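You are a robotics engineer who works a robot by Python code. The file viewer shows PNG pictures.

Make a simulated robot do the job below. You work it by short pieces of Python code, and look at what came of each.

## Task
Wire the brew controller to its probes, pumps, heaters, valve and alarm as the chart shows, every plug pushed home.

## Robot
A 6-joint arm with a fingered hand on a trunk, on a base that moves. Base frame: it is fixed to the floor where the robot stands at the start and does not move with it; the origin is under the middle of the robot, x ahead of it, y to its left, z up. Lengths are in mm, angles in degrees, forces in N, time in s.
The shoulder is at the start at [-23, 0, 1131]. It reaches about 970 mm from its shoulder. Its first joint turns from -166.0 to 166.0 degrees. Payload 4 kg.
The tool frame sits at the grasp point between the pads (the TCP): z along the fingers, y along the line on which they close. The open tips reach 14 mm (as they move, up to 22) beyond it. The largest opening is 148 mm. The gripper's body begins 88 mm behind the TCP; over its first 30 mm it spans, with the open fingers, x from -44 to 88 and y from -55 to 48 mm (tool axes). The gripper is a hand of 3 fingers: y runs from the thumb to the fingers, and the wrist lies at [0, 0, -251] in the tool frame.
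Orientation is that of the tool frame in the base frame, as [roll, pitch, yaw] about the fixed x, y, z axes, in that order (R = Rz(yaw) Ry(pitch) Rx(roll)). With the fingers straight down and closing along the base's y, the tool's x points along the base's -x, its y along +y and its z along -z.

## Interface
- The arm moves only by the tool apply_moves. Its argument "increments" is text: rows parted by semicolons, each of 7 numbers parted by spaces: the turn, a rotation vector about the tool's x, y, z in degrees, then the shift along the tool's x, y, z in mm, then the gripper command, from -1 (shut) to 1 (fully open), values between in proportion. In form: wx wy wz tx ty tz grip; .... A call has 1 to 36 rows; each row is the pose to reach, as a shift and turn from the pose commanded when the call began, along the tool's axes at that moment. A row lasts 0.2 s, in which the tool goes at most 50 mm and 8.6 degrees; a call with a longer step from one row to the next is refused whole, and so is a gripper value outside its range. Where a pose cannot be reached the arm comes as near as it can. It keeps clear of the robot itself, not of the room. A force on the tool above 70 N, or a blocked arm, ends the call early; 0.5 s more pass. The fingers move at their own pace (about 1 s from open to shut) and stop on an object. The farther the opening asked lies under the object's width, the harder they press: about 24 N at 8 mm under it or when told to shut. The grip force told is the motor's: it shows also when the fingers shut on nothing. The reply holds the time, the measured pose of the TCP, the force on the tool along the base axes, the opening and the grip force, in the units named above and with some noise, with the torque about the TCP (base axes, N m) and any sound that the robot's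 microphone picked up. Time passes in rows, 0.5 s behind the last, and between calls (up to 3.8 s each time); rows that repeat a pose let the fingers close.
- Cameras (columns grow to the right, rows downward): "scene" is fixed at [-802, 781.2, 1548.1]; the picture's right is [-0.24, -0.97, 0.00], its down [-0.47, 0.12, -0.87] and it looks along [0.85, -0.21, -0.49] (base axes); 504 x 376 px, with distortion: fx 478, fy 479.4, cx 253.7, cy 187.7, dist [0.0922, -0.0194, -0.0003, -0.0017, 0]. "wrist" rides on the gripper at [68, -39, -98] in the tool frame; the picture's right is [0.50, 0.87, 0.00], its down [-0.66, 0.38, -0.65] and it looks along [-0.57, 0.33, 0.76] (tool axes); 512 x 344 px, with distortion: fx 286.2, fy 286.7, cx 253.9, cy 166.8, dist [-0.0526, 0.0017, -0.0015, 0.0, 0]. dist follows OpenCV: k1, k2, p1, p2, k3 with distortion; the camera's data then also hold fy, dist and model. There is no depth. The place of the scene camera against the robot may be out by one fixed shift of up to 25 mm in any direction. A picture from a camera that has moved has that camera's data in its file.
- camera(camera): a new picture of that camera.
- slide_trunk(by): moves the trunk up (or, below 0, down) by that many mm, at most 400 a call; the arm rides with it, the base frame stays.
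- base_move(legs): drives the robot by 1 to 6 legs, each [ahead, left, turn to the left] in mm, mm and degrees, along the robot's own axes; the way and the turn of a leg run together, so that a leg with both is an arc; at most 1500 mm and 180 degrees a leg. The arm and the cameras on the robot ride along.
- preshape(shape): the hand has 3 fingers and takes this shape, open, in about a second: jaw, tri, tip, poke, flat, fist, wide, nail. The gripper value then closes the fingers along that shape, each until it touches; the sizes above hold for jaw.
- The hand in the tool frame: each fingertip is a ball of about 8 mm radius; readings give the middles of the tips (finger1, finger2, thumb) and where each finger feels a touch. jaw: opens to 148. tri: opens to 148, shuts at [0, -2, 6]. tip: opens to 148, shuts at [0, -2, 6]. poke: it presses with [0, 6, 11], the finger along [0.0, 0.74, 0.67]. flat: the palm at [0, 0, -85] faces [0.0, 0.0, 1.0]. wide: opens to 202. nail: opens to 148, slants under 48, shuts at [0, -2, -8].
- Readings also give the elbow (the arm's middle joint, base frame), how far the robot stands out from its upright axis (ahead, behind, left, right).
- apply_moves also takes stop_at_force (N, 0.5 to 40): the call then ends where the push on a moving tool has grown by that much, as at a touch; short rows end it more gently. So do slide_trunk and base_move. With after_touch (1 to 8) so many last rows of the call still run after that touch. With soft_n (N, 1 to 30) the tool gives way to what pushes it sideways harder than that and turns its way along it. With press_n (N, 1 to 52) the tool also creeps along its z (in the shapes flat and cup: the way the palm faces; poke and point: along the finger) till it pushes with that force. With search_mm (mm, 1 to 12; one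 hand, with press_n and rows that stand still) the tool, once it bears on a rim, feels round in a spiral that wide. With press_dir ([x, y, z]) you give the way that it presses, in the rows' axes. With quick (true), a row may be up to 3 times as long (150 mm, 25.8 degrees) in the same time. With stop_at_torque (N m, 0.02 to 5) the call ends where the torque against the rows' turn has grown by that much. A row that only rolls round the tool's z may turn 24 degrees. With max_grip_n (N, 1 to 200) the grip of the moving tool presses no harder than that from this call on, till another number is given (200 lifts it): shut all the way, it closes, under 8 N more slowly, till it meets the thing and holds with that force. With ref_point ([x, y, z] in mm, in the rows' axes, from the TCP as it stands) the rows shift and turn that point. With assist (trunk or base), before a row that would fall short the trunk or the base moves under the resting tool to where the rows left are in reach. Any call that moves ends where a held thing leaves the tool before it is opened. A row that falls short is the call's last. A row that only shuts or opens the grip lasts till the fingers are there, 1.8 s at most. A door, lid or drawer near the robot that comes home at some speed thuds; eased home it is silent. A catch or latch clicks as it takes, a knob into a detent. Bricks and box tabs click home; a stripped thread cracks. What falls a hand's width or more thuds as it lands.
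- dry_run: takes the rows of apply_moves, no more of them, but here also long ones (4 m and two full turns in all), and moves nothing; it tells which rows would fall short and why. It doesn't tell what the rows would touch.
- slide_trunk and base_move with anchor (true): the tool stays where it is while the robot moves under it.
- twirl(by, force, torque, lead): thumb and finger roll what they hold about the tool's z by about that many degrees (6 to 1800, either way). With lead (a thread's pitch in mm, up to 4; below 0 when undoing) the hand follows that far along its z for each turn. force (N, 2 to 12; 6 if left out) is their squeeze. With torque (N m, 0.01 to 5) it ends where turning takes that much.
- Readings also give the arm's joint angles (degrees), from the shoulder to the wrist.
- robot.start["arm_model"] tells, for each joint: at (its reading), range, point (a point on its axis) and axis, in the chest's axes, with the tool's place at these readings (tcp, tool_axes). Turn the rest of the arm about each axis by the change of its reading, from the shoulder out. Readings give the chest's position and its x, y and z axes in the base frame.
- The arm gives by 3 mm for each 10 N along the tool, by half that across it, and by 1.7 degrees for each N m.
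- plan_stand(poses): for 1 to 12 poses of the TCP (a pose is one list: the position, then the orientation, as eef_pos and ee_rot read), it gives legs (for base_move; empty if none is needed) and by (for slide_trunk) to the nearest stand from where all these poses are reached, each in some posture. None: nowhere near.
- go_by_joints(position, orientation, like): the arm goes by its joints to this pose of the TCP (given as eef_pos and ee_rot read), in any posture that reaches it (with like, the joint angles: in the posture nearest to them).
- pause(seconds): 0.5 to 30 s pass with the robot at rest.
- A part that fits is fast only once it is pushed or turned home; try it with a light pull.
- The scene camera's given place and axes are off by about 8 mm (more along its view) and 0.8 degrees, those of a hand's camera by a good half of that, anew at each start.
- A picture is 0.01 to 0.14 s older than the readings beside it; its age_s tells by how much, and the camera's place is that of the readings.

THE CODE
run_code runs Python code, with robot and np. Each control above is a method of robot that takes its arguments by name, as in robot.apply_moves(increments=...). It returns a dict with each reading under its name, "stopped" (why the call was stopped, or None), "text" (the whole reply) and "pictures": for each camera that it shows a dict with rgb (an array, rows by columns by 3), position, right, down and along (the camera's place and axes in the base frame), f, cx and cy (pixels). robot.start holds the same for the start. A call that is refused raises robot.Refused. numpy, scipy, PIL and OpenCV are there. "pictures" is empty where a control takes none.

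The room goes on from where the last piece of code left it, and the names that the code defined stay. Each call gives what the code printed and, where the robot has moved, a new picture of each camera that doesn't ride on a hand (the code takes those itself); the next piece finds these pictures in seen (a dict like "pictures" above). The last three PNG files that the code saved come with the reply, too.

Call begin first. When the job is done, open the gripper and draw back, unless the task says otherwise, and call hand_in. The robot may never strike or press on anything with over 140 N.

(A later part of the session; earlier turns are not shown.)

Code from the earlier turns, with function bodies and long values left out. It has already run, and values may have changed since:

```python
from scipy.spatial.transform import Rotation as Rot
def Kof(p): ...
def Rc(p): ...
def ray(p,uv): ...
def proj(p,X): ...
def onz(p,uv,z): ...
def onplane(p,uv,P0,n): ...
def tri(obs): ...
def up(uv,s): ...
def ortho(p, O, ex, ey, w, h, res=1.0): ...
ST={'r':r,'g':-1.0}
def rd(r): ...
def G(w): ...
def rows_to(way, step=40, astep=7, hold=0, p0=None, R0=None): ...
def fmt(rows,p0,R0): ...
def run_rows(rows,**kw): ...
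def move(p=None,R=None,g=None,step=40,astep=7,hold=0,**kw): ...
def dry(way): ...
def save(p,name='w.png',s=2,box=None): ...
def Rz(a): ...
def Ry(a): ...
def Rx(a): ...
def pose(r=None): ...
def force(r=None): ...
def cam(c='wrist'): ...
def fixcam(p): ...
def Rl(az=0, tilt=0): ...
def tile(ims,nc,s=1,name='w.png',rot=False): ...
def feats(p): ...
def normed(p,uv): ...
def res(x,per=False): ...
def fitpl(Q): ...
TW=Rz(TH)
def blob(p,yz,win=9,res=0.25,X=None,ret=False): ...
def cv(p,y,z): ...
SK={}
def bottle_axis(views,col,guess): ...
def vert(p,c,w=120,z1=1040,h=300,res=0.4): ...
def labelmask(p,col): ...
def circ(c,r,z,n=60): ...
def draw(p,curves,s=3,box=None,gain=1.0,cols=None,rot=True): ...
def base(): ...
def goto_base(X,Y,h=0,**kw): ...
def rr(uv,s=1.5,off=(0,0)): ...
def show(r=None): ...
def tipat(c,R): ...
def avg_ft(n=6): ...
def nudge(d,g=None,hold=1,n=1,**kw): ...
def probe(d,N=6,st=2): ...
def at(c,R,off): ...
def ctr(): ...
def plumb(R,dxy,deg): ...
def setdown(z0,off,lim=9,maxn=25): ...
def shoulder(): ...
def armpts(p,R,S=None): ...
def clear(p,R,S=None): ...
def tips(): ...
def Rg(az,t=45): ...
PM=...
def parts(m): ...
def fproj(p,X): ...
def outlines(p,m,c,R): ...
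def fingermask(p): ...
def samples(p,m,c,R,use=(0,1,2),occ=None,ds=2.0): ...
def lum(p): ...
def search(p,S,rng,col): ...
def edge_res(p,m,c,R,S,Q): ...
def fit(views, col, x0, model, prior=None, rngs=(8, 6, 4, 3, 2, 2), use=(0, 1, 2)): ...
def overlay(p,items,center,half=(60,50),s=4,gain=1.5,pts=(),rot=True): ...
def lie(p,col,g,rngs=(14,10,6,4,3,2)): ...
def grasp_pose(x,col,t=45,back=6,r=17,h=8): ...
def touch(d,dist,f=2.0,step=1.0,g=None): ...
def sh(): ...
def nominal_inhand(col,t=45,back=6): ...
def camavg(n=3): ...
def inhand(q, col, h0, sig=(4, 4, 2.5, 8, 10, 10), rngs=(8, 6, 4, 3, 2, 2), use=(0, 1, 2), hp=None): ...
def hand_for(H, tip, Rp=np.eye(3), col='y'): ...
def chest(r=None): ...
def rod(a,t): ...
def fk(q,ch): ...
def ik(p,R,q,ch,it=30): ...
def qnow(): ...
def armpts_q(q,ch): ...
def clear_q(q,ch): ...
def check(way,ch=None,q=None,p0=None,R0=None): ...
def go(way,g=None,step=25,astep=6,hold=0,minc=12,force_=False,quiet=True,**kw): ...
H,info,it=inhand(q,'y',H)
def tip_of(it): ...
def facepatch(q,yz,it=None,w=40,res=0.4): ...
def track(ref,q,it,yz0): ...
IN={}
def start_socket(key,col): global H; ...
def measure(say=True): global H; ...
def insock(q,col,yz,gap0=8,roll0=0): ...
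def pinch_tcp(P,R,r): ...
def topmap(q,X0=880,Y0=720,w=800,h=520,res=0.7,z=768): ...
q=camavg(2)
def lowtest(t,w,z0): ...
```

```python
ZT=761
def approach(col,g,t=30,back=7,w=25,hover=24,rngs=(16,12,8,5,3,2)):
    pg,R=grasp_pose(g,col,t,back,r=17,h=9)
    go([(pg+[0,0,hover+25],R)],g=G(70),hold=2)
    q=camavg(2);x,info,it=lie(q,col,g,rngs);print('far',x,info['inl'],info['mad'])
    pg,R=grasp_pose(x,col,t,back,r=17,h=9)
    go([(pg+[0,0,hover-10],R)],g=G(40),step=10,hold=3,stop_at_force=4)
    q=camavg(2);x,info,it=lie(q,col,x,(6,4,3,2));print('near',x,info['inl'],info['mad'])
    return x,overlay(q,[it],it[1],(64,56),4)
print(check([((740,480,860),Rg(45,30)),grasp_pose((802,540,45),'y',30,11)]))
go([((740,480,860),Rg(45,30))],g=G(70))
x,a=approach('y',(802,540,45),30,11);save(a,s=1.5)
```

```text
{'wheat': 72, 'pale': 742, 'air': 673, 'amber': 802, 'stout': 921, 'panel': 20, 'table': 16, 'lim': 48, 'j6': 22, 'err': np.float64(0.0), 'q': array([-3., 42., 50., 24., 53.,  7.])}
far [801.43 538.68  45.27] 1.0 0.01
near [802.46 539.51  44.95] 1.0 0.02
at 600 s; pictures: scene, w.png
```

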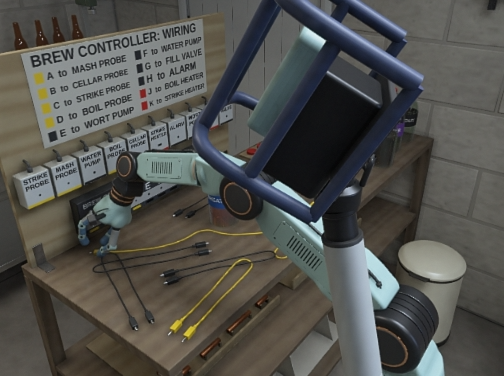

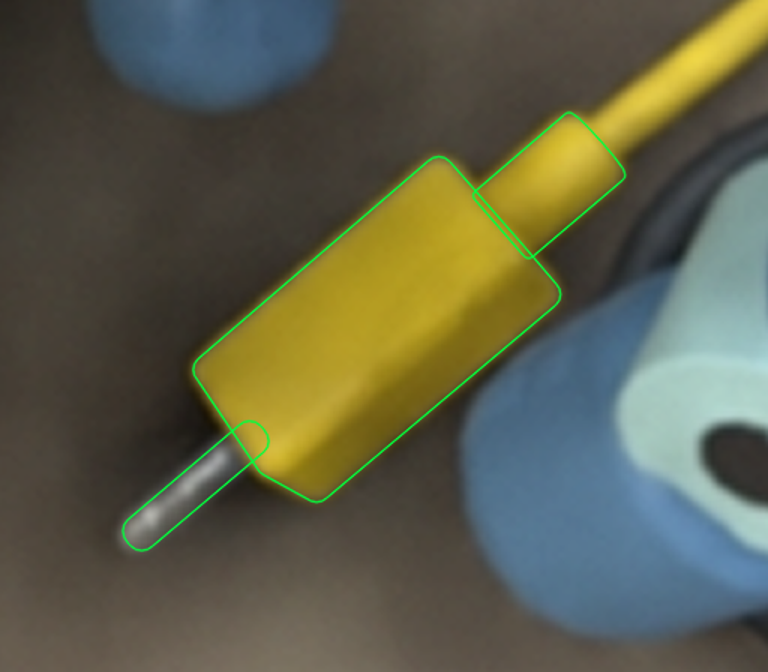

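```python
def rel(it):
    m,c,Rp=it;p,R=pose();f=lambda v:None if v is None else (Rp.T@(R@np.array(v)+p-c)).round(1)
    print('  tips',[f(v) for v in ST['r']['fingertips']],'touch',[f(v) for v in (ST['r'].get('touch') or [None]*3)],'F',force(),'w',ST['r']['grip_width'],ST['r']['grip_force'])
it0=(PM['y'],np.array([x[0],x[1],ZT+5.9]),Rz(x[2]))
pg,Rgr=grasp_pose(x,'y',30,10,r=17,h=9)
go([(pg+[0,0,9],Rgr)],g=G(24),step=4,hold=3,stop_at_force=3);rel(it0)
print(touch([0,0,-1],14,2.0));rel(it0)
nudge([0,0,0.5],g=G(18),hold=3);rel(it0)
print(touch([0,0,-1],6,8.0,0.5));rel(it0);q0=cam()
nudge([0,0,-1],g=G(13),hold=3);rel(it0);q1=cam()
nudge([0,0,0],g=G(9),hold=4);rel(it0);q2=cam()
nudge([0,0,12],n=4,hold=4);sh()
q3=camavg(2)
tile([overlay(q,[],q['tcp']+[0,0,-12],(60,60),3) for q in(q0,q1,q2,q3)],4)
```

```text
tips [array([22.8, -1.3, 25. ]), array([ -3.4, -17.8,  12.4]), array([-3.4, 16.2, 11.1])] touch [None, None, None] F [ 0.01 -0.04 -0.09] w 25.0 0.1
True
  tips [array([21.7, -0.5, 17.1]), array([ -4.6, -17. ,   4.6]), array([-3.6, 16.8,  3. ])] touch [None, None, None] F [ 0.84  0.11 -0.6 ] w 24.1 0.0
  tips [array([14.4,  0.2, 16.3]), array([ -1.7, -13.7,   7.5]), array([-2. , 11.5,  6.4])] touch [None, array([-1.6, -7.3,  6.2]), array([-2.5,  5.4,  6. ])] F [ 0.09 -0.06  0.06] w 18.2 3.5
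False
  tips [array([17.7, -0.4, 13.8]), array([ -1.7, -14.9,   2.8]), array([-1.1, 11.1,  3.3])] touch [None, array([-0.4, -9.7, -1.7]), array([-0.5,  9.5, -5. ])] F [-1.26 -0.17  5.7 ] w 17.7 0.4
  tips [array([13.8, -0.5, 12.3]), array([ -0.7, -14.1,   3.3]), array([-0.4,  9.9,  3.3])] touch [array([13.4, -2. ,  4.3]), array([-0.3, -7.8,  3. ]), array([0.1, 6.2, 0.7])] F [-1.05  1.47  6.56] w 14.2 6.3
  tips [array([11.6, -0.6, 12. ]), array([  0.2, -14. ,   3.2]), array([-0.2, 10. ,  3.4])] touch [array([13.1, -2. ,  3.7]), array([-0.5, -8.1,  2.8]), array([-0.4,  4.9,  3.3])] F [-0.79  1.45  6.91] w 13.3 12.9
p [803.09 541.81 785.3 ] F [-0.13  0.01 -0.05] w 13.2 8.5 [[8.4, 4.4, 4.1], [-11.3, 9.1, 5.4], [0.4, -11.8, 5.0]] [[4.3, 6.2, 11.6], [-9.2, 3.4, 4.9], [-3.1, -7.1, 5.2]] {}
at 613 s; pictures: scene, w.png
```

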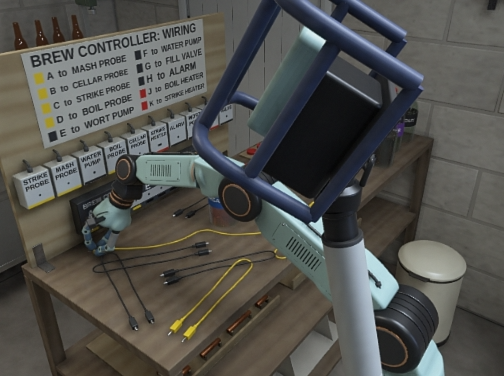

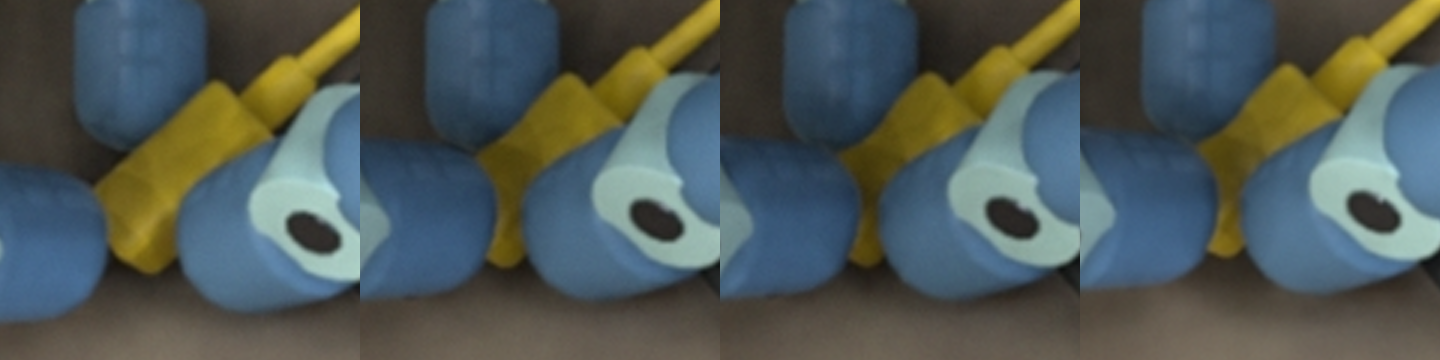

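```python
ims=[]
nudge([-15,-10,10],n=3)
for w in(6,3,0):
    nudge([0,0,0],g=G(w),hold=8);sh();q=camavg(2);ims.append(overlay(q,[],q['tcp']+[0,0,-12],(60,60),4,gain=2))
tile(ims,3)
```

```text
p [787.67 529.95 795.3 ] F [ 0.07 -0.04  0.04] w 12.5 14.6 [[8.4, 4.4, 4.1], [-11.3, 9.1, 5.4], [0.4, -11.8, 5.0]] [[3.9, 6.2, 12.4], [-9.3, 3.0, 4.5], [-1.3, -7.4, 5.1]] {}
p [787.67 529.95 795.3 ] F [-0.04  0.06 -0.39] w 13.0 17.3 [[8.4, 4.4, 4.1], [-11.3, 9.1, 5.4], [0.4, -11.8, 5.0]] [[3.6, 5.9, 12.0], [-9.0, 3.7, 5.7], [-2.4, -7.1, 4.9]] {}
p [787.67 529.95 795.3 ] F [-0.02 -0.09 -0.09] w 13.0 16.8 [[8.4, 4.4, 4.1], [-11.3, 9.1, 5.4], [0.4, -11.8, 5.0]] [[3.8, 5.6, 12.3], [-8.3, 4.0, 5.3], [-1.9, -7.4, 5.5]] {}
at 620 s; pictures: scene, w.png
```

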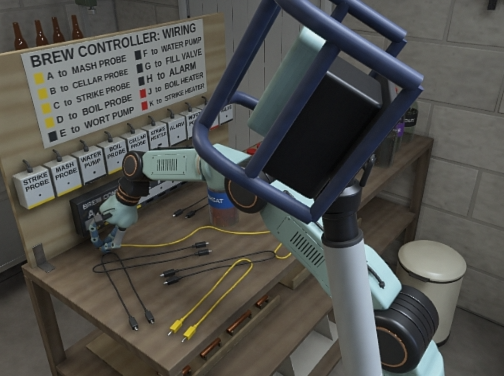

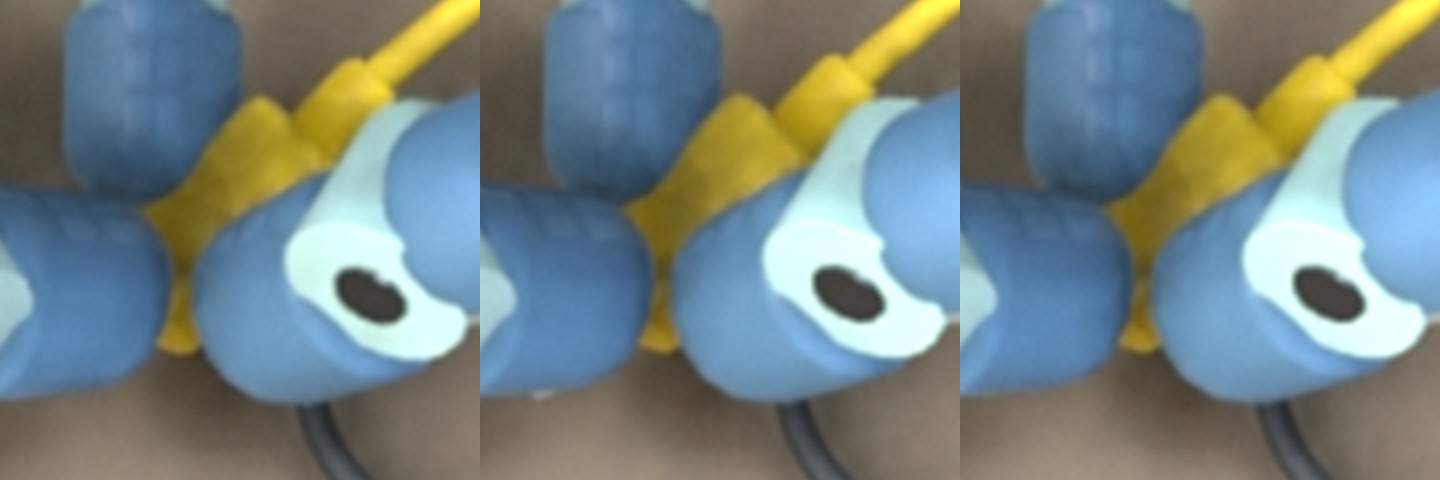

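```python
def putdown(xy,az,t,z=None):
    R=Rg(az,t);pg,_=grasp_pose((xy[0],xy[1],az),'y',t,10,r=14,h=9)
    go([(pg+[0,0,25],R)],step=12,astep=4)
    go([(pg+[0,0,7],R)],step=6)
    touch([0,0,-1],14,2.5)
    nudge([0,0,1],g=G(28),hold=3);nudge([0,0,30],n=3)
putdown((755,430),35,30)
x,a=approach('y',(752,430,35),42,4);save(a,s=1.5)
```

```text
far [757.52 428.24  -4.84] 1.0 0.1
near [756.74 428.76  -4.31] 1.0 0.04
at 631 s; pictures: scene, w.png
```

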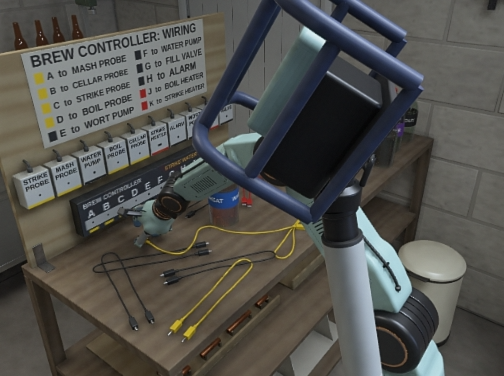

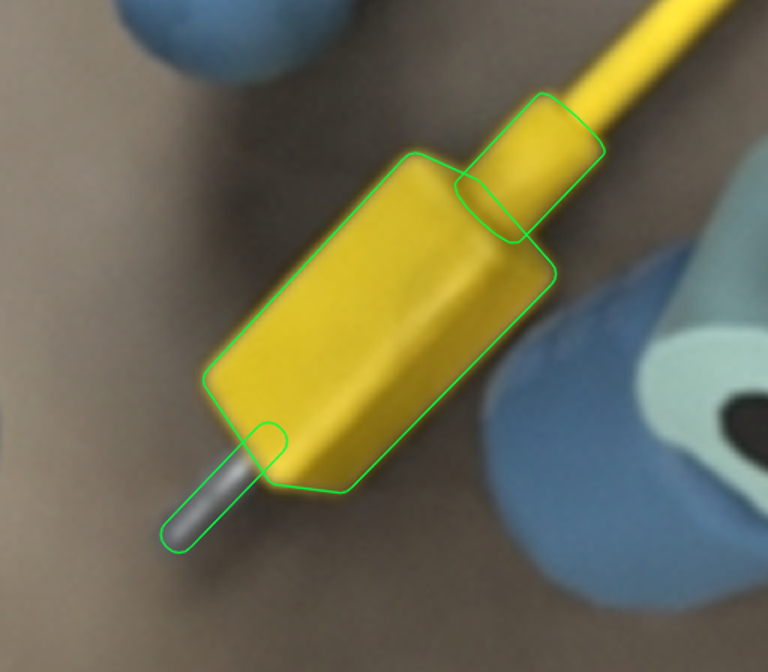

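```python
def settle_to(p,R,g=None,tol=0.7,n=3,**kw):
    for i in range(n):
        e=np.array(p)-pose()[0]
        if np.linalg.norm(e)<tol and i>0: break
        move(p,R,g=g,step=4,hold=2,**kw)
def grasp(col,x,t=42,back=4,verbose=True,wfin=None):
    global H
    m=PM[col];dw=(m['W']-12.3)*1.155
    it0=(m,np.array([x[0],x[1],ZT+m['H']/2]),Rz(x[2]));pr=(lambda:rel(it0)) if verbose else (lambda:None)
    pg,R=grasp_pose(x,col,t,back,r=17+dw/2,h=9)
    go([(pg+[0,0,9],R)],g=G(25+dw),step=4,hold=3,stop_at_force=3);pr()
    e=pg-pose()[0];e[2]=0
    if np.linalg.norm(e)>0.8: nudge(e,hold=2)
    touch([0,0,-1],14,2.0);pr()
    nudge([0,0,-0.5],g=G(19+dw),hold=3);pr()
    touch([0,0,-1],8,7.0,0.5);pr()
    nudge([0,0,-1],g=G(14+dw),hold=3);pr()
    nudge([0,0,-0.5],g=G(9+dw),hold=4);pr()
    p,Rm=pose();H=(Rm.T@(it0[1]-p),Rm.T@it0[2])
    nudge([0,0,14],n=5,hold=2);sh()
    if wfin is not None: nudge([0,0,0],g=G(wfin+dw),hold=5);sh()
    q=camavg(3);H,info,it=inhand(q,col,H,sig=(3,3,2.5,8,10,8),rngs=(8,6,4,3,2,2));print('in hand',info['x'],info['inl'],info['mad']);rel(it)
    return overlay(q,[it],it[1],(56,56),5,gain=1.8)
a=grasp('y',x,wfin=3);save(a,s=1.3)
```

```text
tips [array([10.8, -0.1, 31.8]), array([-12.4, -18.3,  11.4]), array([-11.3,  16.9,  11.6])] touch [None, None, None] F [ 0.05  0.1  -0.02] w 25.6 0.1
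  tips [array([12.8,  0.3, 23. ]), array([ -9.6, -19.1,   2.3]), array([-9.3, 17.4,  2.8])] touch [None, None, array([-7.5, 15.4, -7.3])] F [0.56 0.07 1.8 ] w 25.2 0.0
  tips [array([ 7.9, -0.3, 20.5]), array([ -9.3, -14.1,   3.4]), array([-10. ,  13. ,   4.7])] touch [None, array([-10.4,  -6.5,   4.9]), array([-10.1,   6.7,   4.4])] F [-0.    0.14 -0.04] w 20.1 3.5
  tips [array([ 7.2, -1.5, 19.2]), array([-10.5, -15.2,   3. ]), array([-10. ,  11.3,   4.9])] touch [None, array([-10.1,  -9. ,   0.5]), array([-7.9,  9.8, -2.8])] F [ 0.31 -0.74  1.5 ] w 18.4 0.4
  tips [array([ 3.6, -0.2, 15.2]), array([ -8.3, -13.9,   2. ]), array([-7.5, 11.3,  3.1])] touch [None, array([-8. , -7.4,  3.3]), array([-5.8,  6.9,  0.2])] F [-0.22 -0.5   1.59] w 15.3 3.6
  tips [array([-4.2,  2. , 15.7]), array([ -6.8, -10.6,   4.9]), array([-8.3, 12.5,  5.3])] touch [array([-1.8,  0.6,  6.7]), array([-6.6, -6. ,  4.3]), array([-7.2,  7. ,  6. ])] F [-0.4   0.08  3.59] w 14.9 17.7
p [750.04 430.47 790.5 ] F [-0.03  0.17  0.3 ] w 14.9 15.8 [[1.7, 1.2, 0.4], [-11.5, 7.6, 5.5], [-0.4, -12.4, 4.1]] [[-1.5, -1.1, 8.1], [-9.3, 3.0, 5.3], [-2.3, -8.8, 4.6]] {}
p [750.04 430.47 790.4 ] F [ 0.   -0.11 -0.26] w 14.8 17.0 [[2.0, 0.3, -0.4], [-11.5, 7.6, 5.5], [-0.2, -11.9, 4.9]] [[-0.7, -2.4, 6.7], [-9.4, 2.2, 5.5], [-2.6, -8.1, 3.7]] {}
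in hand [ 2.06  2.85 -0.82  2.07  6.44  0.49] 0.83 0.12
  tips [array([-8.6,  0.5, 13.6]), array([ -9.6, -12.8,   4. ]), array([-9.9,  9.7,  3.8])] touch [array([-5.7,  1.3,  6.1]), array([-10.2,  -7.1,   3.2]), array([-10.9,   5.3,   4.6])] F [ 0.   -0.11 -0.26] w 14.8 17.0
at 647 s; pictures: scene, w.png
```

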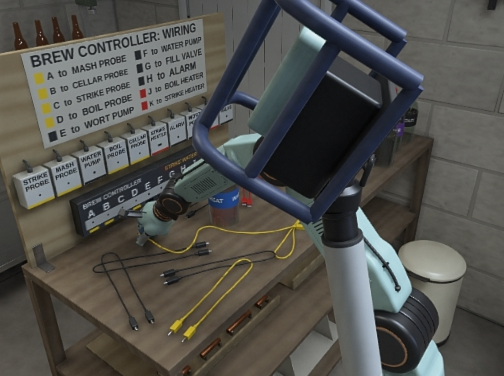

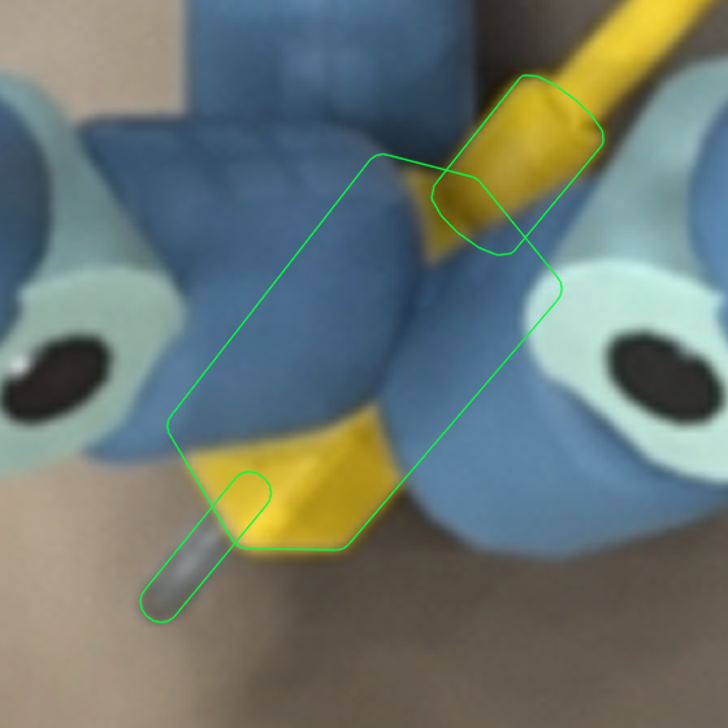

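```python
XF=851.0
def present(key,col,dist=35,step=12):
    p_,R_=hand_for(H,(XF-dist,*SK[key]),col=col)
    go([(p_,R_)],step=step,astep=4,hold=3)
    start_socket(key,col)
def align(gap=4,n=4,tol=0.5,show=True):
    col=IN['col']
    p_,R_=hand_for(H,(XF-gap-4,*IN['hole']),col=col)
    go([(p_,R_)],step=7,astep=3,hold=2,stop_at_force=3)
    for i in range(n):
        a=measure()
        d=IN['d3']-[gap,0,0]
        if np.linalg.norm(d[1:])<tol and abs(d[0])<1.5 and np.abs(IN['ang'][:2]).max()<2.5: break
        if i==n-1: break
        if np.abs(IN['ang'][:2]).max()>2.0 or (col=='r' and abs(IN['ang'][2])>2):
            Rp=np.eye(3) if col=='r' else Rx(np.clip(IN['ang'][2],-15,15))
            p_,R_=hand_for(H,(XF-gap-1,*IN['hole']),Rp,col);move(p_,R_,step=3,astep=2,hold=2)
        else: nudge(d,hold=2)
    return a
go([((745,440,835),Rg(0,45))],step=12)
goto_base(30,340,anchor=True)
present('A','y');a=align();sh();save(a,s=1.3)
```

```text
base [ 34.23 339.22  -0.15]
hole [513.02 828.18] map [513.13 826.97] tip [816.08 513.13 823.22] inl 0.86
hole [513.39 828.44] 5.8 tip->hole [7.6  0.87 1.17] on face [6.9  9.43] ypr [0.02 0.29 0.71] inl 0.88 F [0.21 0.09 0.03]
hole [512.89 828.85] 7.4 tip->hole [ 3.69 -0.02  0.27] on face [2.91 4.28] ypr [-0.39  1.07 -0.59] inl 0.86 F [-0.49 -0.09 -0.11]
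p [808.4  513.76 841.3 ] F [-0.49 -0.09 -0.11] w 14.5 24.2 [[2.0, 1.3, 0.0], [-11.9, 6.9, 4.1], [0.0, -11.8, 3.3]] [[0.4, -3.4, 7.8], [-9.6, 2.2, 4.2], [-1.5, -7.3, 4.1]] {}
at 656 s; pictures: scene, w.png
```

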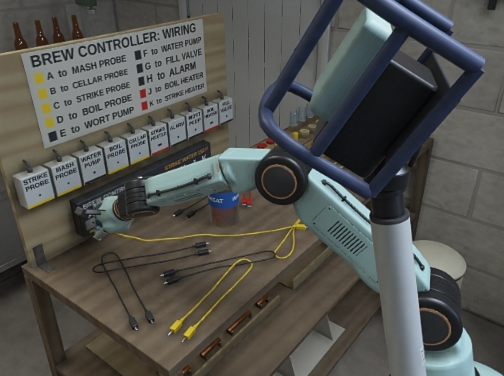

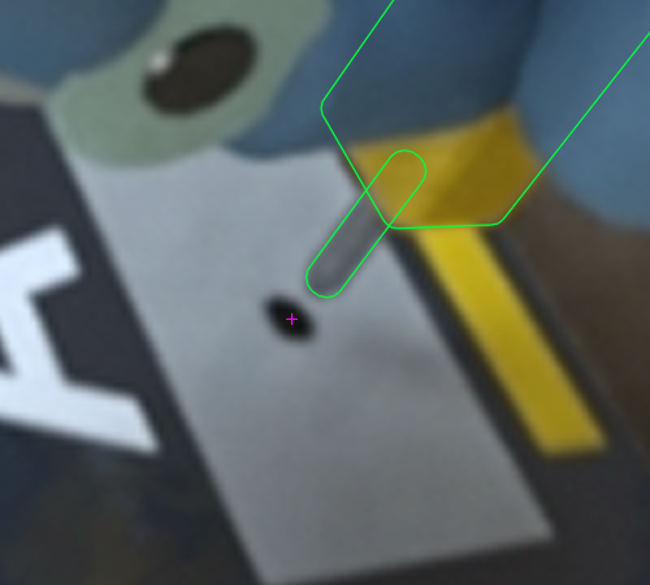

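```python
KNOWN={'text','pictures','t','eef_pos','ee_rot','ft_force','mean force','torque','shape','joint angles','elbow','trunk travel left (down, up)','robot x, y, heading','stands out','chest position','chest axes',"joints allow a turn about the tool's z of",'grip_width','grip_force','fingertips','touch','stops so far','stopped'}
def extra(r=None):
    r=r or ST['r'];return {k:v for k,v in r.items() if k not in KNOWN and not k.startswith('stopped in')}
p0_=pose()[0];ims=[]
for i in range(9):
    nudge([1.5,0,0],hold=2);print(pose()[0]-p0_,force(),ST['r']['grip_force'],extra())
    if i in(3,5,8) : q=cam();ims.append(overlay(q,[],np.r_[XF-10,IN['hole']],(50,50),4,gain=2))
    if force()[0]<-6: break
q=cam();ims.append(overlay(q,[],np.r_[XF-10,IN['hole']],(50,50),4,gain=2));sh()
tile(ims,4)
```

```text
[1.51 0.48 0.1 ] [-0.07  0.14 -0.35] 24.0 {}
[ 4.21  1.05 -0.3 ] [-0.32  0.08 -0.53] 23.9 {}
[6.33 0.68 0.6 ] [-0.36 -0.18 -0.32] 24.4 {}
[6.42 1.62 1.1 ] [-0.15 -0.45  0.05] 24.5 {}
[ 7.07  1.   -0.2 ] [-0.74 -0.85 -0.29] 24.0 {}
[8.43 0.46 1.1 ] [-2.13 -0.76 -0.36] 23.9 {}
[ 8.95  0.81 -0.2 ] [-3.71 -0.77  0.32] 24.0 {}
[11.99  0.5   0.8 ] [-2.98 -1.06  0.39] 24.5 {}
[11.7  -0.04  1.3 ] [-4.03 -1.05  0.11] 24.4 {}
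p [820.1  513.72 842.6 ] F [-4.03 -1.05  0.11] w 15.2 24.4 [[2.0, 1.3, 0.0], [-11.9, 6.9, 4.1], [0.0, -11.8, 3.3]] [[1.1, -4.0, 7.7], [-8.8, 2.9, 3.8], [-1.5, -7.9, 4.6]] {}
at 667 s; pictures: scene, w.png
```

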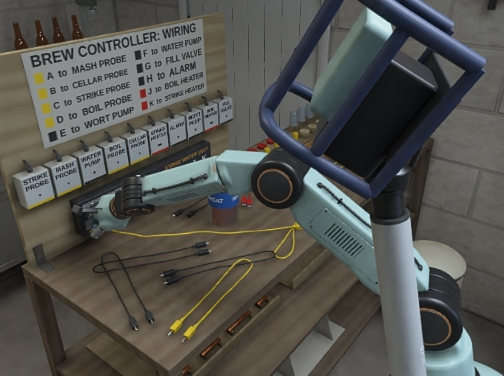

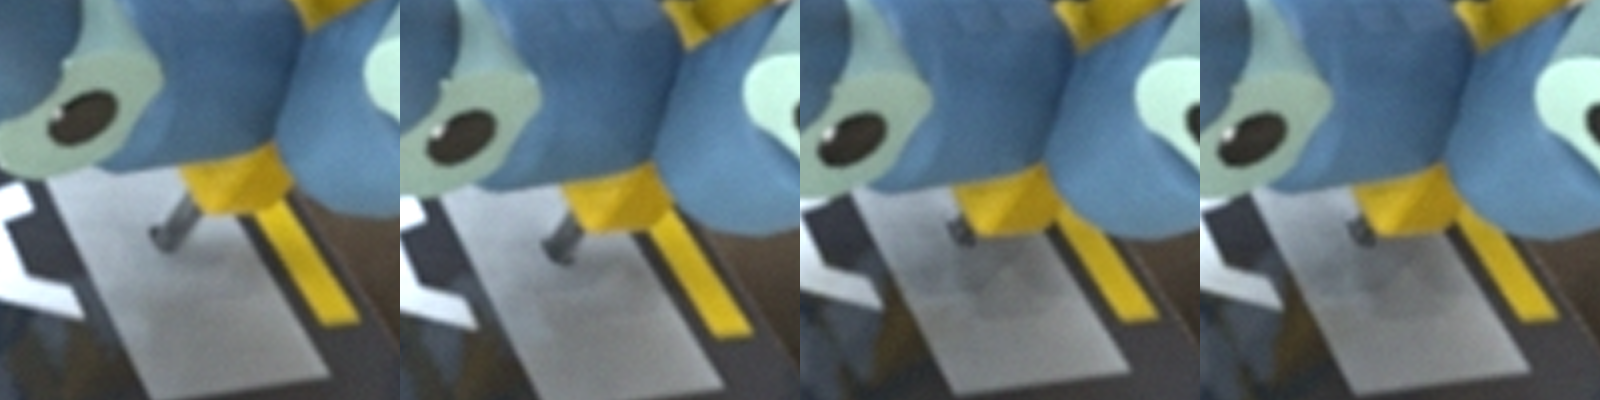

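```python
ims=[]
for i in range(9):
    nudge([1.5,-0.15,0],hold=2);print(pose()[0]-p0_,force(),ST['r']['grip_force'],ST['r'].get('touch'),extra())
    if i in(2,4,6) : q=cam();ims.append(overlay(q,[],np.r_[XF-10,IN['hole']],(50,50),4,gain=2))
    if force()[0]<-15: break
q=cam();ims.append(overlay(q,[],np.r_[XF-10,IN['hole']],(50,50),4,gain=2));sh()
tile(ims,4)
```

```text
[12.75 -0.97  1.3 ] [-6.74 -0.76  0.35] 24.3 [[-0.6, -2.1, 7.1], [-8.5, 2.8, 3.4], [-2.7, -7.8, 4.1]] {}
[13.27 -1.12  1.7 ] [-8.81 -0.98 -0.39] 24.2 [[-0.9, -2.3, 7.3], [-9.8, 2.7, 3.4], [-1.4, -8.6, 4.0]] {}
[14.36  0.31  0.8 ] [-11.55  -0.18   0.05] 23.6 [[-1.0, -2.9, 7.4], [-9.0, 2.6, 3.4], [-2.2, -8.3, 4.4]] {}
[14.77  0.5   0.9 ] [-13.37  -0.9   -0.07] 24.3 [[-0.2, -3.7, 7.1], [-8.6, 3.5, 4.1], [-2.4, -8.4, 4.3]] {}
[16.69  0.54  1.8 ] [-16.84  -0.64   0.44] 23.8 [[-2.5, -1.3, 7.0], [-9.0, 3.7, 4.5], [-2.4, -7.4, 4.0]] {}
p [825.08 514.3  843.1 ] F [-16.84  -0.64   0.44] w 16.0 23.8 [[-0.1, 0.1, -2.5], [-11.6, 8.3, 3.2], [0.0, -11.8, 3.3]] [[-2.5, -1.3, 7.0], [-9.0, 3.7, 4.5], [-2.4, -7.4, 4.0]] {}
at 672 s; pictures: scene, w.png
```

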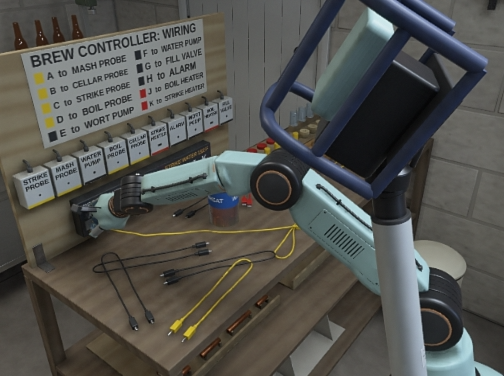

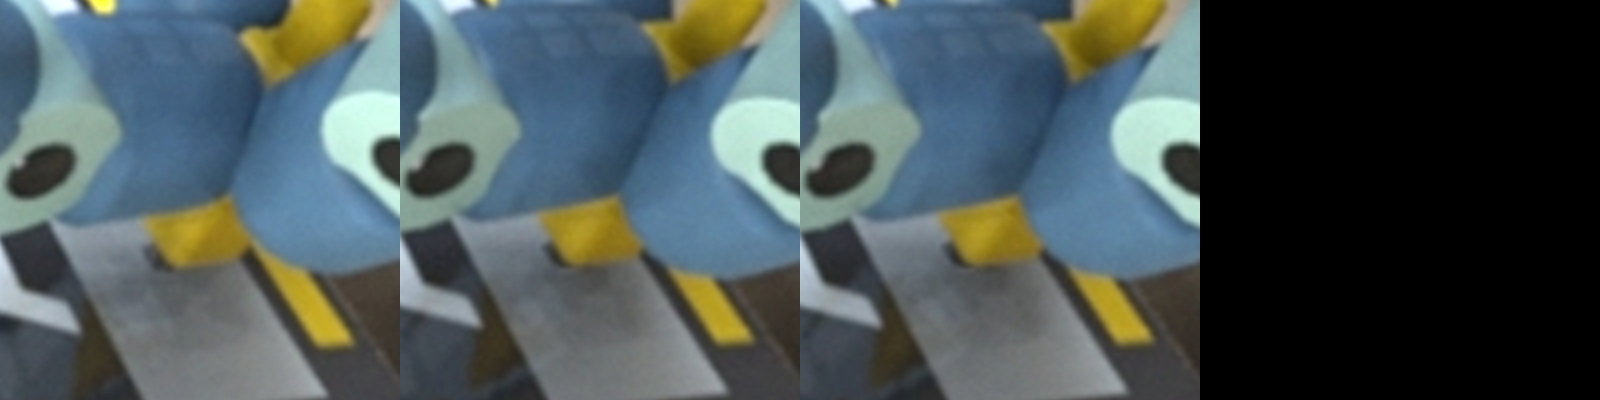

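```python
F_,T_=avg_ft(2);print(F_,T_,'height of push',T_[1]/F_[0]*1000)
ims=[]
for i in range(5):
    nudge([1.5,0,0],hold=2);print(pose()[0]-p0_,force(),TW.T@ST['r']['torque'],ST['r']['grip_force'],ST['r'].get('touch'),extra())
    q=cam();ims.append(overlay(q,[],np.r_[XF-10,IN['hole']],(50,50),3,gain=2))
    if force()[0]<-24: break
sh();tile(ims,5)
```

```text
[-16.37   0.09   0.97] [-0.    0.11 -0.02] height of push -6.722322016526442
[17.27  0.48  1.9 ] [-19.18  -0.39   0.98] [0.03 0.12 0.  ] 24.0 [[-3.3, -1.8, 6.0], [-9.4, 3.8, 3.7], [-1.8, -6.9, 3.5]] {}
[24.78  1.39  2.  ] [-3.53  2.1   1.98] [0.04 0.02 0.02] 0.1 [None, None, [-4.1, -7.9, 2.9]] {}
[24.16  0.09  2.3 ] [-0.22  0.04  1.7 ] [-0.   -0.04  0.  ] 0.0 [None, [-6.9, 4.3, 14.9], [-4.9, -6.9, 8.0]] {}
[25.65 -0.92  3.1 ] [-0.85 -1.62  5.14] [-0.07 -0.04  0.03] 0.0 [[12.2, 4.3, 10.9], [-9.5, 1.7, 15.8], [-5.3, -10.0, 13.8]] {}
[25.91 -0.75  3.5 ] [-4.56 -1.9   5.68] [-0.1  -0.05  0.  ] 0.0 [[12.0, 3.7, 9.9], [-10.1, 1.3, 15.6], [-4.5, -9.9, 13.4]] {}
p [834.31 513.01 844.8 ] F [-4.56 -1.9   5.68] w 4.1 0.0 [[6.7, 4.1, 5.4], [-9.6, 5.3, 5.1], [-0.7, -10.7, 6.3]] [[12.0, 3.7, 9.9], [-10.1, 1.3, 15.6], [-4.5, -9.9, 13.4]] {}
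at 678 s; pictures: scene, w.png
```

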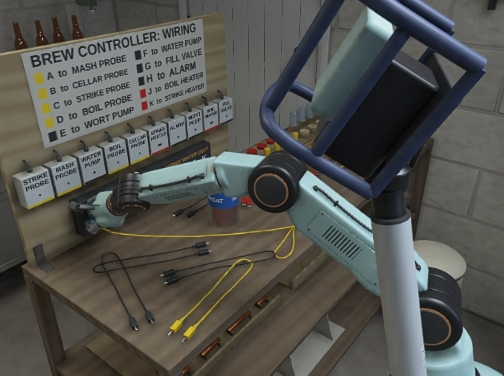

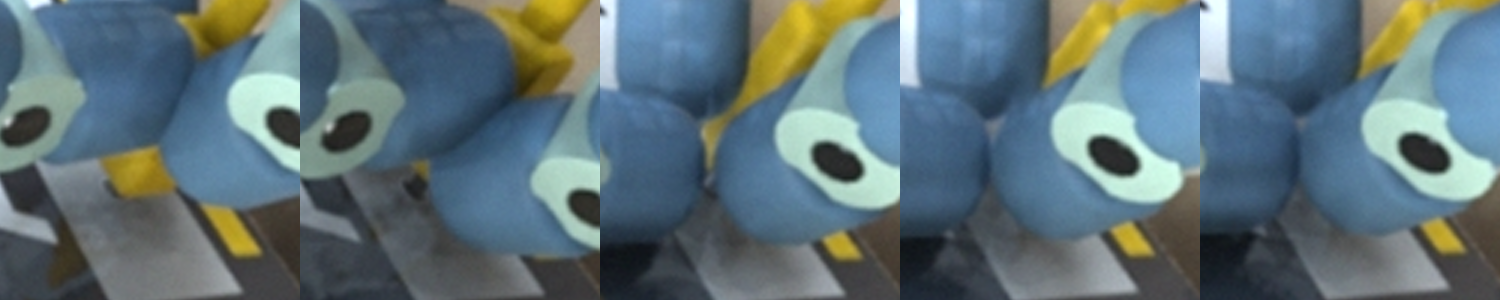

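```python
nudge([-5,0,9],n=3,hold=1);sh()
nudge([-12,0,6],n=2,hold=1);nudge([-3,0,0],g=G(50),hold=4);sh()
q=camavg();yz,e=track(IN['ref'],q,None,IN['hole']);print(yz,e)
x,info,it=insock(q,'y',yz,4);print(x,info)
save(overlay(q,[it],it[1],(70,70),6,gain=1.8,pts=[np.r_[XF,yz]]),s=1)
```

```text
p [830.15 514.82 850.9 ] F [-2.01 -0.48  0.1 ] w 3.1 0.1 [[10.1, 7.0, 6.0], [-9.2, 3.3, 6.2], [-0.7, -10.7, 6.3]] [[14.9, 7.8, 12.7], None, None] {}
p [815.32 514.24 857.2 ] F [ 0.06 -0.08 -0.29] w 49.1 0.1 [[28.8, 17.2, 6.2], [-28.4, 16.1, 6.4], [0.1, -32.8, 6.1]] None {}
[513.06 828.39] 8.3
[  5.28 512.4  827.23   0.23  -1.41  37.13] {'n': 70, 'inl': 1.0, 'mad': 0.08, 'sd': array([0.43, 0.34, 0.54, 0.98, 1.54, 1.15])}
at 681 s; pictures: scene, w.png
```

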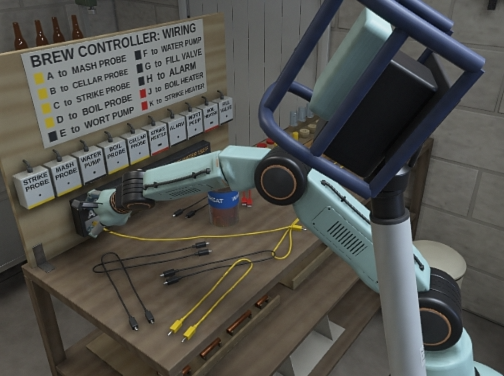

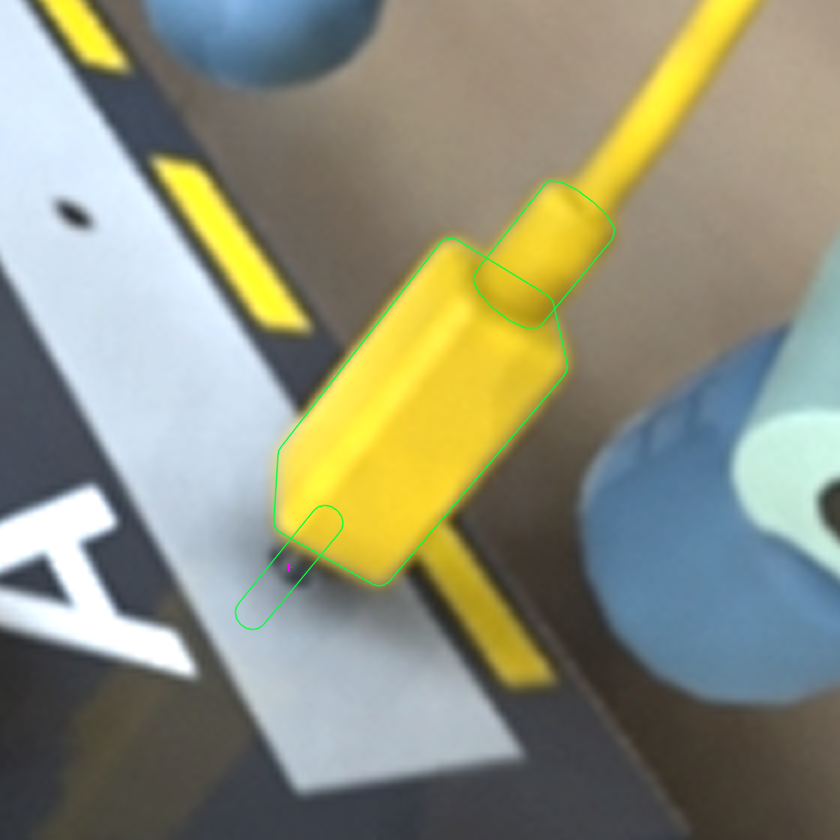

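```python
itS=it;m,c,Rp_=itS;P=c-Rp_[:,0]*(m['L']/2+11);print(P)
Rb=Rg(0,55)
go([(pinch_tcp(P+[0,0,22],Rb,13),Rb)],g=G(24),step=8,astep=4,hold=2)
go([(pinch_tcp(P,Rb,13),Rb)],step=4,hold=2,stop_at_force=3);rel(itS)
q0=camavg(2)
nudge([0,0,0],g=G(10),hold=3);rel(itS);q1=camavg(2)
tile([overlay(q,[itS],q['tcp']+[12,0,-10],(70,70),5,gain=1.7) for q in(q0,q1)],2)
```

```text
[807.54 512.23 826.16]
  tips [array([-9.3, 10.8, 17.1]), array([-26.8, -16.5,   9.3]), array([-27. ,  11.4, -12.9])] touch [None, None, None] F [-0.24 -0.18  0.14] w 24.3 0.0
  tips [array([-16.1,   9. ,  12.1]), array([-24.8,  -6.2,   8. ]), array([-24.5,   7.6,  -4.8])] touch [array([-11.5,   6.8,   5.6]), array([-23.7,  -2. ,   2.7]), array([-24.5,   2.6,  -2.2])] F [-0.21 -0.03  0.99] w 12.1 5.1
at 686 s; pictures: scene, w.png
```

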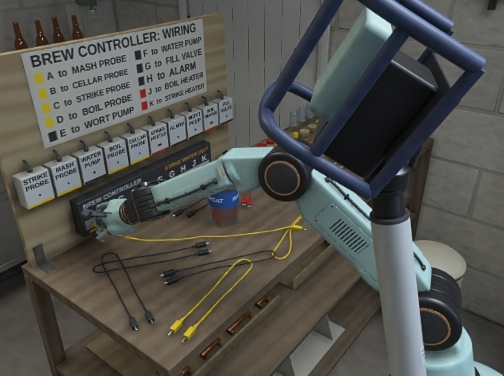

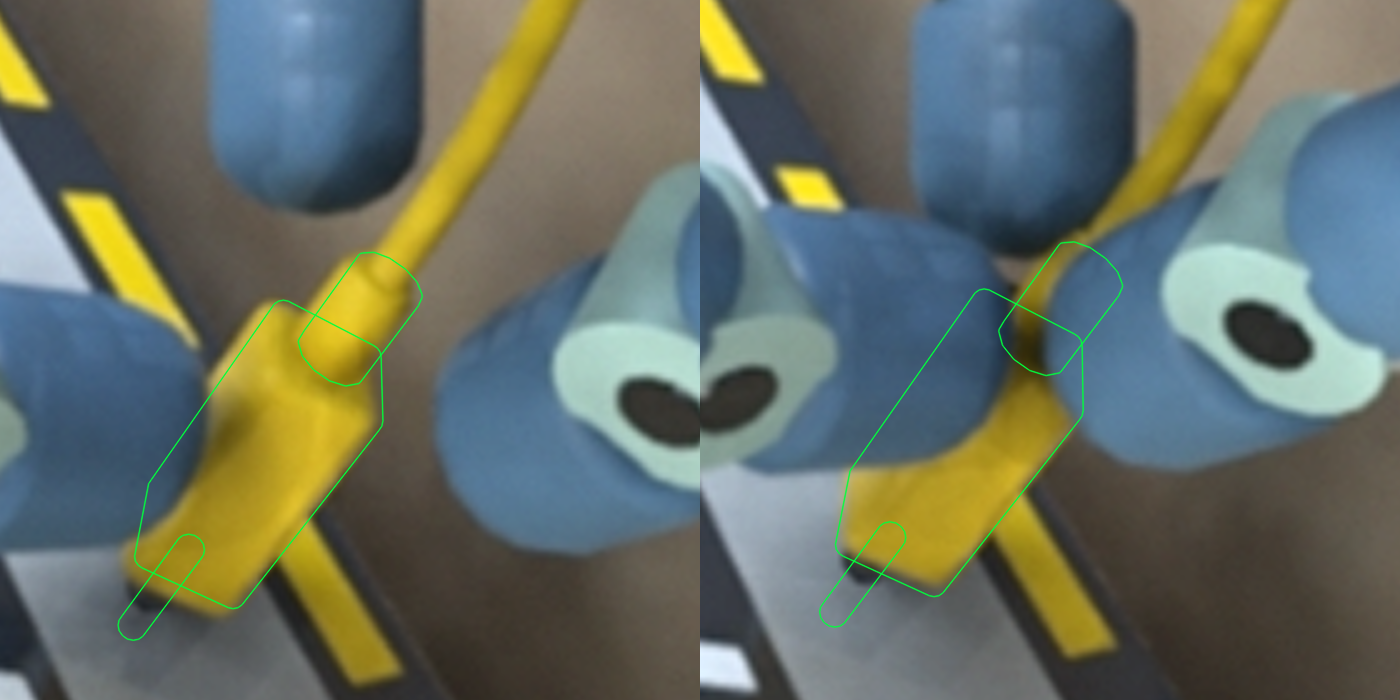

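```python
p0_=pose()[0];ims=[]
for i in range(16):
    nudge([1.5,0,0],hold=1);print(pose()[0]-p0_,force(),ST['r']['grip_width'],ST['r']['grip_force'],extra())
    if i%3==2: q=cam();ims.append(overlay(q,[],np.r_[XF-15,IN['hole']],(50,50),3,gain=2))
    if force()[0]<-28 or abs(force()[2])>9 or extra(): break
q=cam();ims.append(overlay(q,[],np.r_[XF-15,IN['hole']],(50,50),3,gain=2));rel(itS)
tile(ims,5)
```

```text
[ 0.81 -0.75  0.7 ] [-1.91  0.46  2.7 ] 12.0 4.8 {}
[ 0.51 -0.65  1.1 ] [-2.96  1.4   3.1 ] 10.9 4.2 {}
[ 2.6  -1.87  1.2 ] [-5.55 -1.15  2.8 ] 8.0 0.7 {}
[ 2.79 -2.27  0.9 ] [-6.16  0.19  3.8 ] 9.2 1.0 {}
[ 4.04 -1.47  1.5 ] [-11.34  -1.63   2.8 ] 9.6 0.3 {}
[ 4.26 -1.51  1.4 ] [-13.22  -0.3    3.9 ] 10.0 0.7 {}
[ 4.6  -1.89  1.  ] [-16.32  -1.71   3.3 ] 9.9 0.7 {}
[ 5.22 -1.74  1.5 ] [-18.24  -1.74   3.9 ] 10.1 1.9 {}
[ 5.09 -1.26  1.  ] [-20.74  -1.71   4.5 ] 10.1 0.8 {}
[ 5.57 -1.13  1.4 ] [-21.61  -2.18   6.2 ] 10.3 0.7 {}
[ 6.75 -2.54  4.3 ] [-22.75  -2.19   6.1 ] 10.5 1.4 {}
[ 9.   -3.39  4.9 ] [-22.8   -3.41   6.2 ] 13.9 8.6 {}
[ 9.23 -2.93  5.1 ] [-27.17  -2.7    6.3 ] 10.6 3.7 {}
[10.05 -2.18  5.1 ] [-28.74  -3.26   7.7 ] 10.6 3.3 {}
  tips [array([-7.7,  9.6, 15.7]), array([-19.7,  -7.7,   8. ]), array([-14.2,   9.9,  -1. ])] touch [None, array([-12.9,  -7.5,   4.5]), array([-12.7,   4. ,  -2.2])] F [-28.74  -3.26   7.7 ] w 10.6 3.3
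at 696 s; pictures: scene, w.png
```

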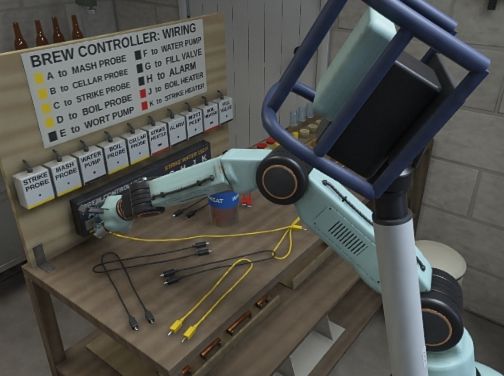

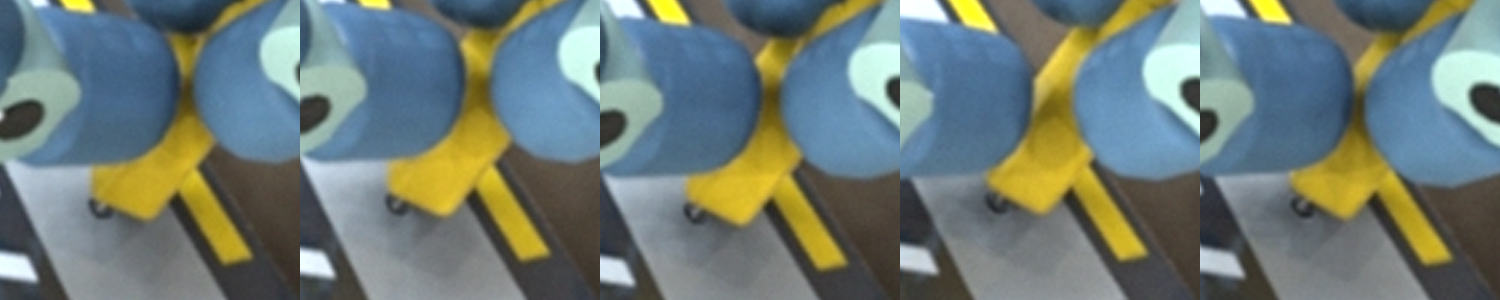

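```python
nudge([-16,0,-2],n=4,hold=1);sh()
nudge([-4,0,0],g=G(30),hold=3);nudge([0,0,20],n=2,g=G(60),hold=2);sh()
q=camavg();yz,e=track(IN['ref'],q,None,IN['hole']);print(yz,e)
x,info,it=insock(q,'y',yz,4,37);print(x,info)
a=overlay(q,[],it[1]+[10,0,0],(45,45),6,gain=1.8,pts=[])
go([((790,560,860),Rg(-10,45))],g=G(70),hold=3,quiet=False)
q2=camavg();x,info,it=insock(q2,'y',yz,4,37);print(x,info)
b=overlay(q2,[],it[1]+[10,0,0],(45,45),6,gain=1.8)
tile([a,b],2,s=1.3)
```

```text
p [810.54 510.98 834.5 ] F [-3.41  0.98  4.3 ] w 9.2 0.7 [[10.6, 4.9, 4.5], [-9.6, 7.2, 5.3], [0.3, -10.0, 5.2]] [[7.6, 2.9, 12.4], [-7.6, 3.8, 10.9], [-1.1, -6.6, 10.5]] {}
p [807.87 511.27 852.8 ] F [-0.22 -0.14  0.21] w 59.4 0.1 [[32.9, 19.4, 6.1], [-32.7, 19.2, 6.1], [-0.2, -37.4, 5.9]] None {}
[512.57 829.7 ] 11.0
[  5.31 511.94 829.1    0.09  -0.62  45.93] {'n': 68, 'inl': 0.99, 'mad': 0.07, 'sd': array([0.51, 0.31, 0.52, 0.94, 1.56, 0.82])}
{'wheat': 226, 'pale': 860, 'air': 727, 'amber': 853, 'stout': 967, 'panel': 44, 'table': 81, 'lim': 49, 'j6': 25, 'err': np.float64(0.3), 'q': array([-25.,  36.,  57., -44.,  42., 117.])}
[  5.36 512.28 828.37   3.31  -3.69  44.67] {'n': 55, 'inl': 0.96, 'mad': 0.06, 'sd': array([0.53, 0.86, 0.93, 2.46, 2.6 , 1.63])}
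at 701 s; pictures: scene, w.png
```

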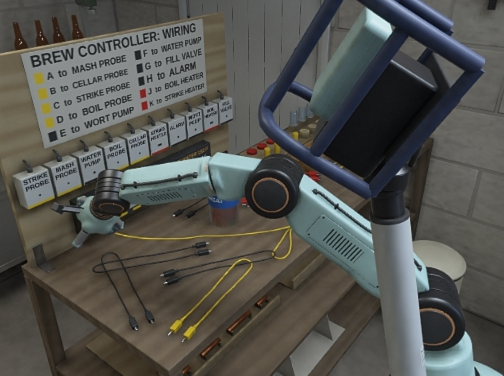

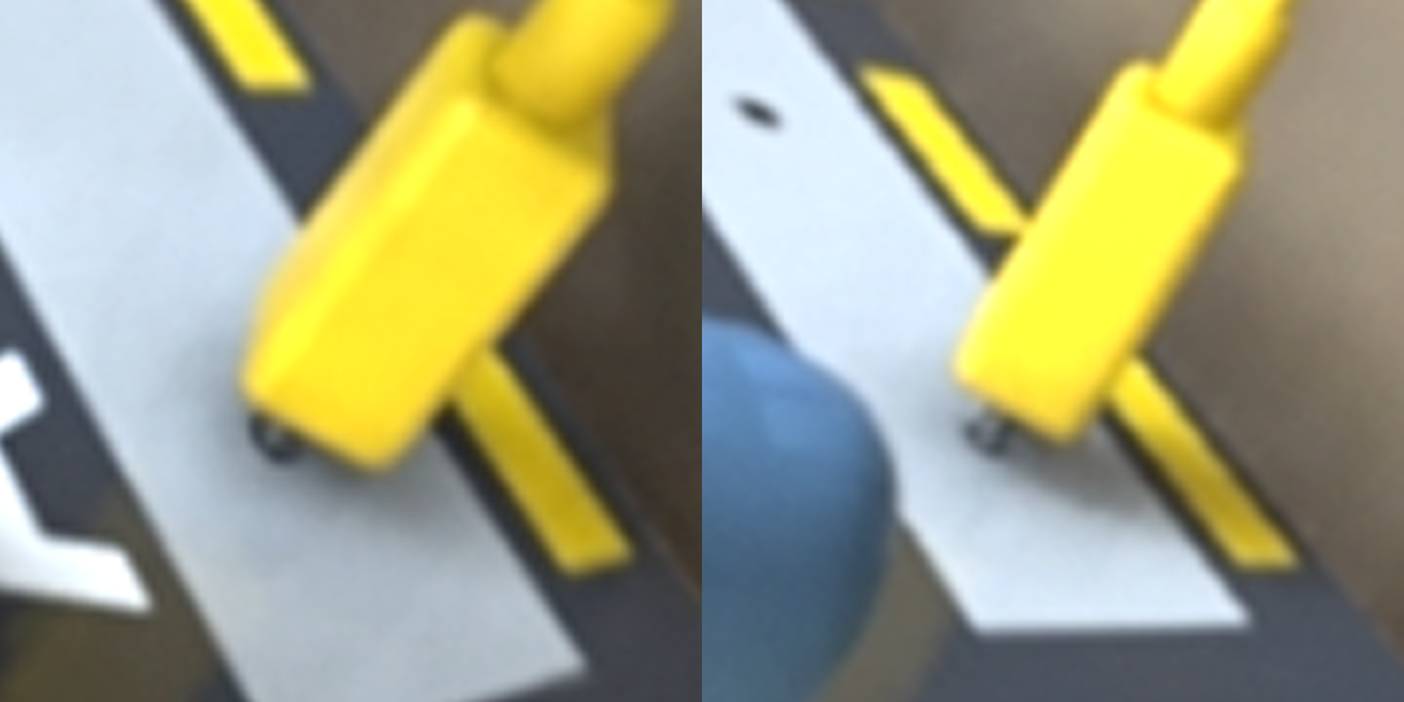

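```python
x=np.array([5.3,512.2,828.2,0,-1,45]);Rp_=Rot.from_euler('ZYX',x[3:6],degrees=True).as_matrix()
c=np.array([XF,x[1],x[2]])-Rp_[:,0]*(x[0]+13.6);itS=(PM['y'],c,Rot.from_euler('ZYX',[0,-1,0],degrees=True).as_matrix())
P=c-Rp_[:,0]*9;Rb=Rg(0,50)
go([(pinch_tcp(P+[-12,0,26],Rb,15),Rb)],g=G(28),step=12,astep=4,hold=2)
go([(pinch_tcp(P+[-12,0,0],Rb,15),Rb)],step=4,hold=2,stop_at_force=3)
go([(pinch_tcp(P+[-1,0,-0.5],Rb,15),Rb)],step=3,hold=2,stop_at_force=3);rel(itS)
q0=camavg(2)
nudge([0,0,0],g=G(17),hold=3);rel(itS);q1=camavg(2)
nudge([0,0,0],g=G(11),hold=3);rel(itS);q2=camavg(2)
tile([overlay(q,[],q['tcp']+[12,0,-10],(60,60),4,gain=1.7) for q in(q0,q1,q2)],3)
```

```text
tips [array([10.1, -0.5, 23. ]), array([-12.1, -18.6,  -2.1]), array([-11.3,  18.6,  -1.8])] touch [None, None, None] F [ 0.04 -0.06 -0.09] w 27.6 0.0
  tips [array([ 2.2,  1.3, 16.7]), array([ -9.4, -12.2,   1.8]), array([-10.4,  15.2,  -1. ])] touch [array([7.8, 2.8, 9.6]), array([-9.9, -7. ,  3. ]), array([-10.6,   9.9,   1.1])] F [ 0.28 -0.21  0.58] w 21.1 9.9
  tips [array([-5.1, -1.6, 14.4]), array([ -9.7, -10.7,   4.6]), array([-10.2,   9. ,   3.6])] touch [array([-0.9,  0.8,  7.6]), array([-8.5, -5.9,  4.8]), array([-10.9,   7. ,   4. ])] F [ 1.02 -1.06  2.51] w 19.2 24.4
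at 709 s; pictures: scene, w.png
```

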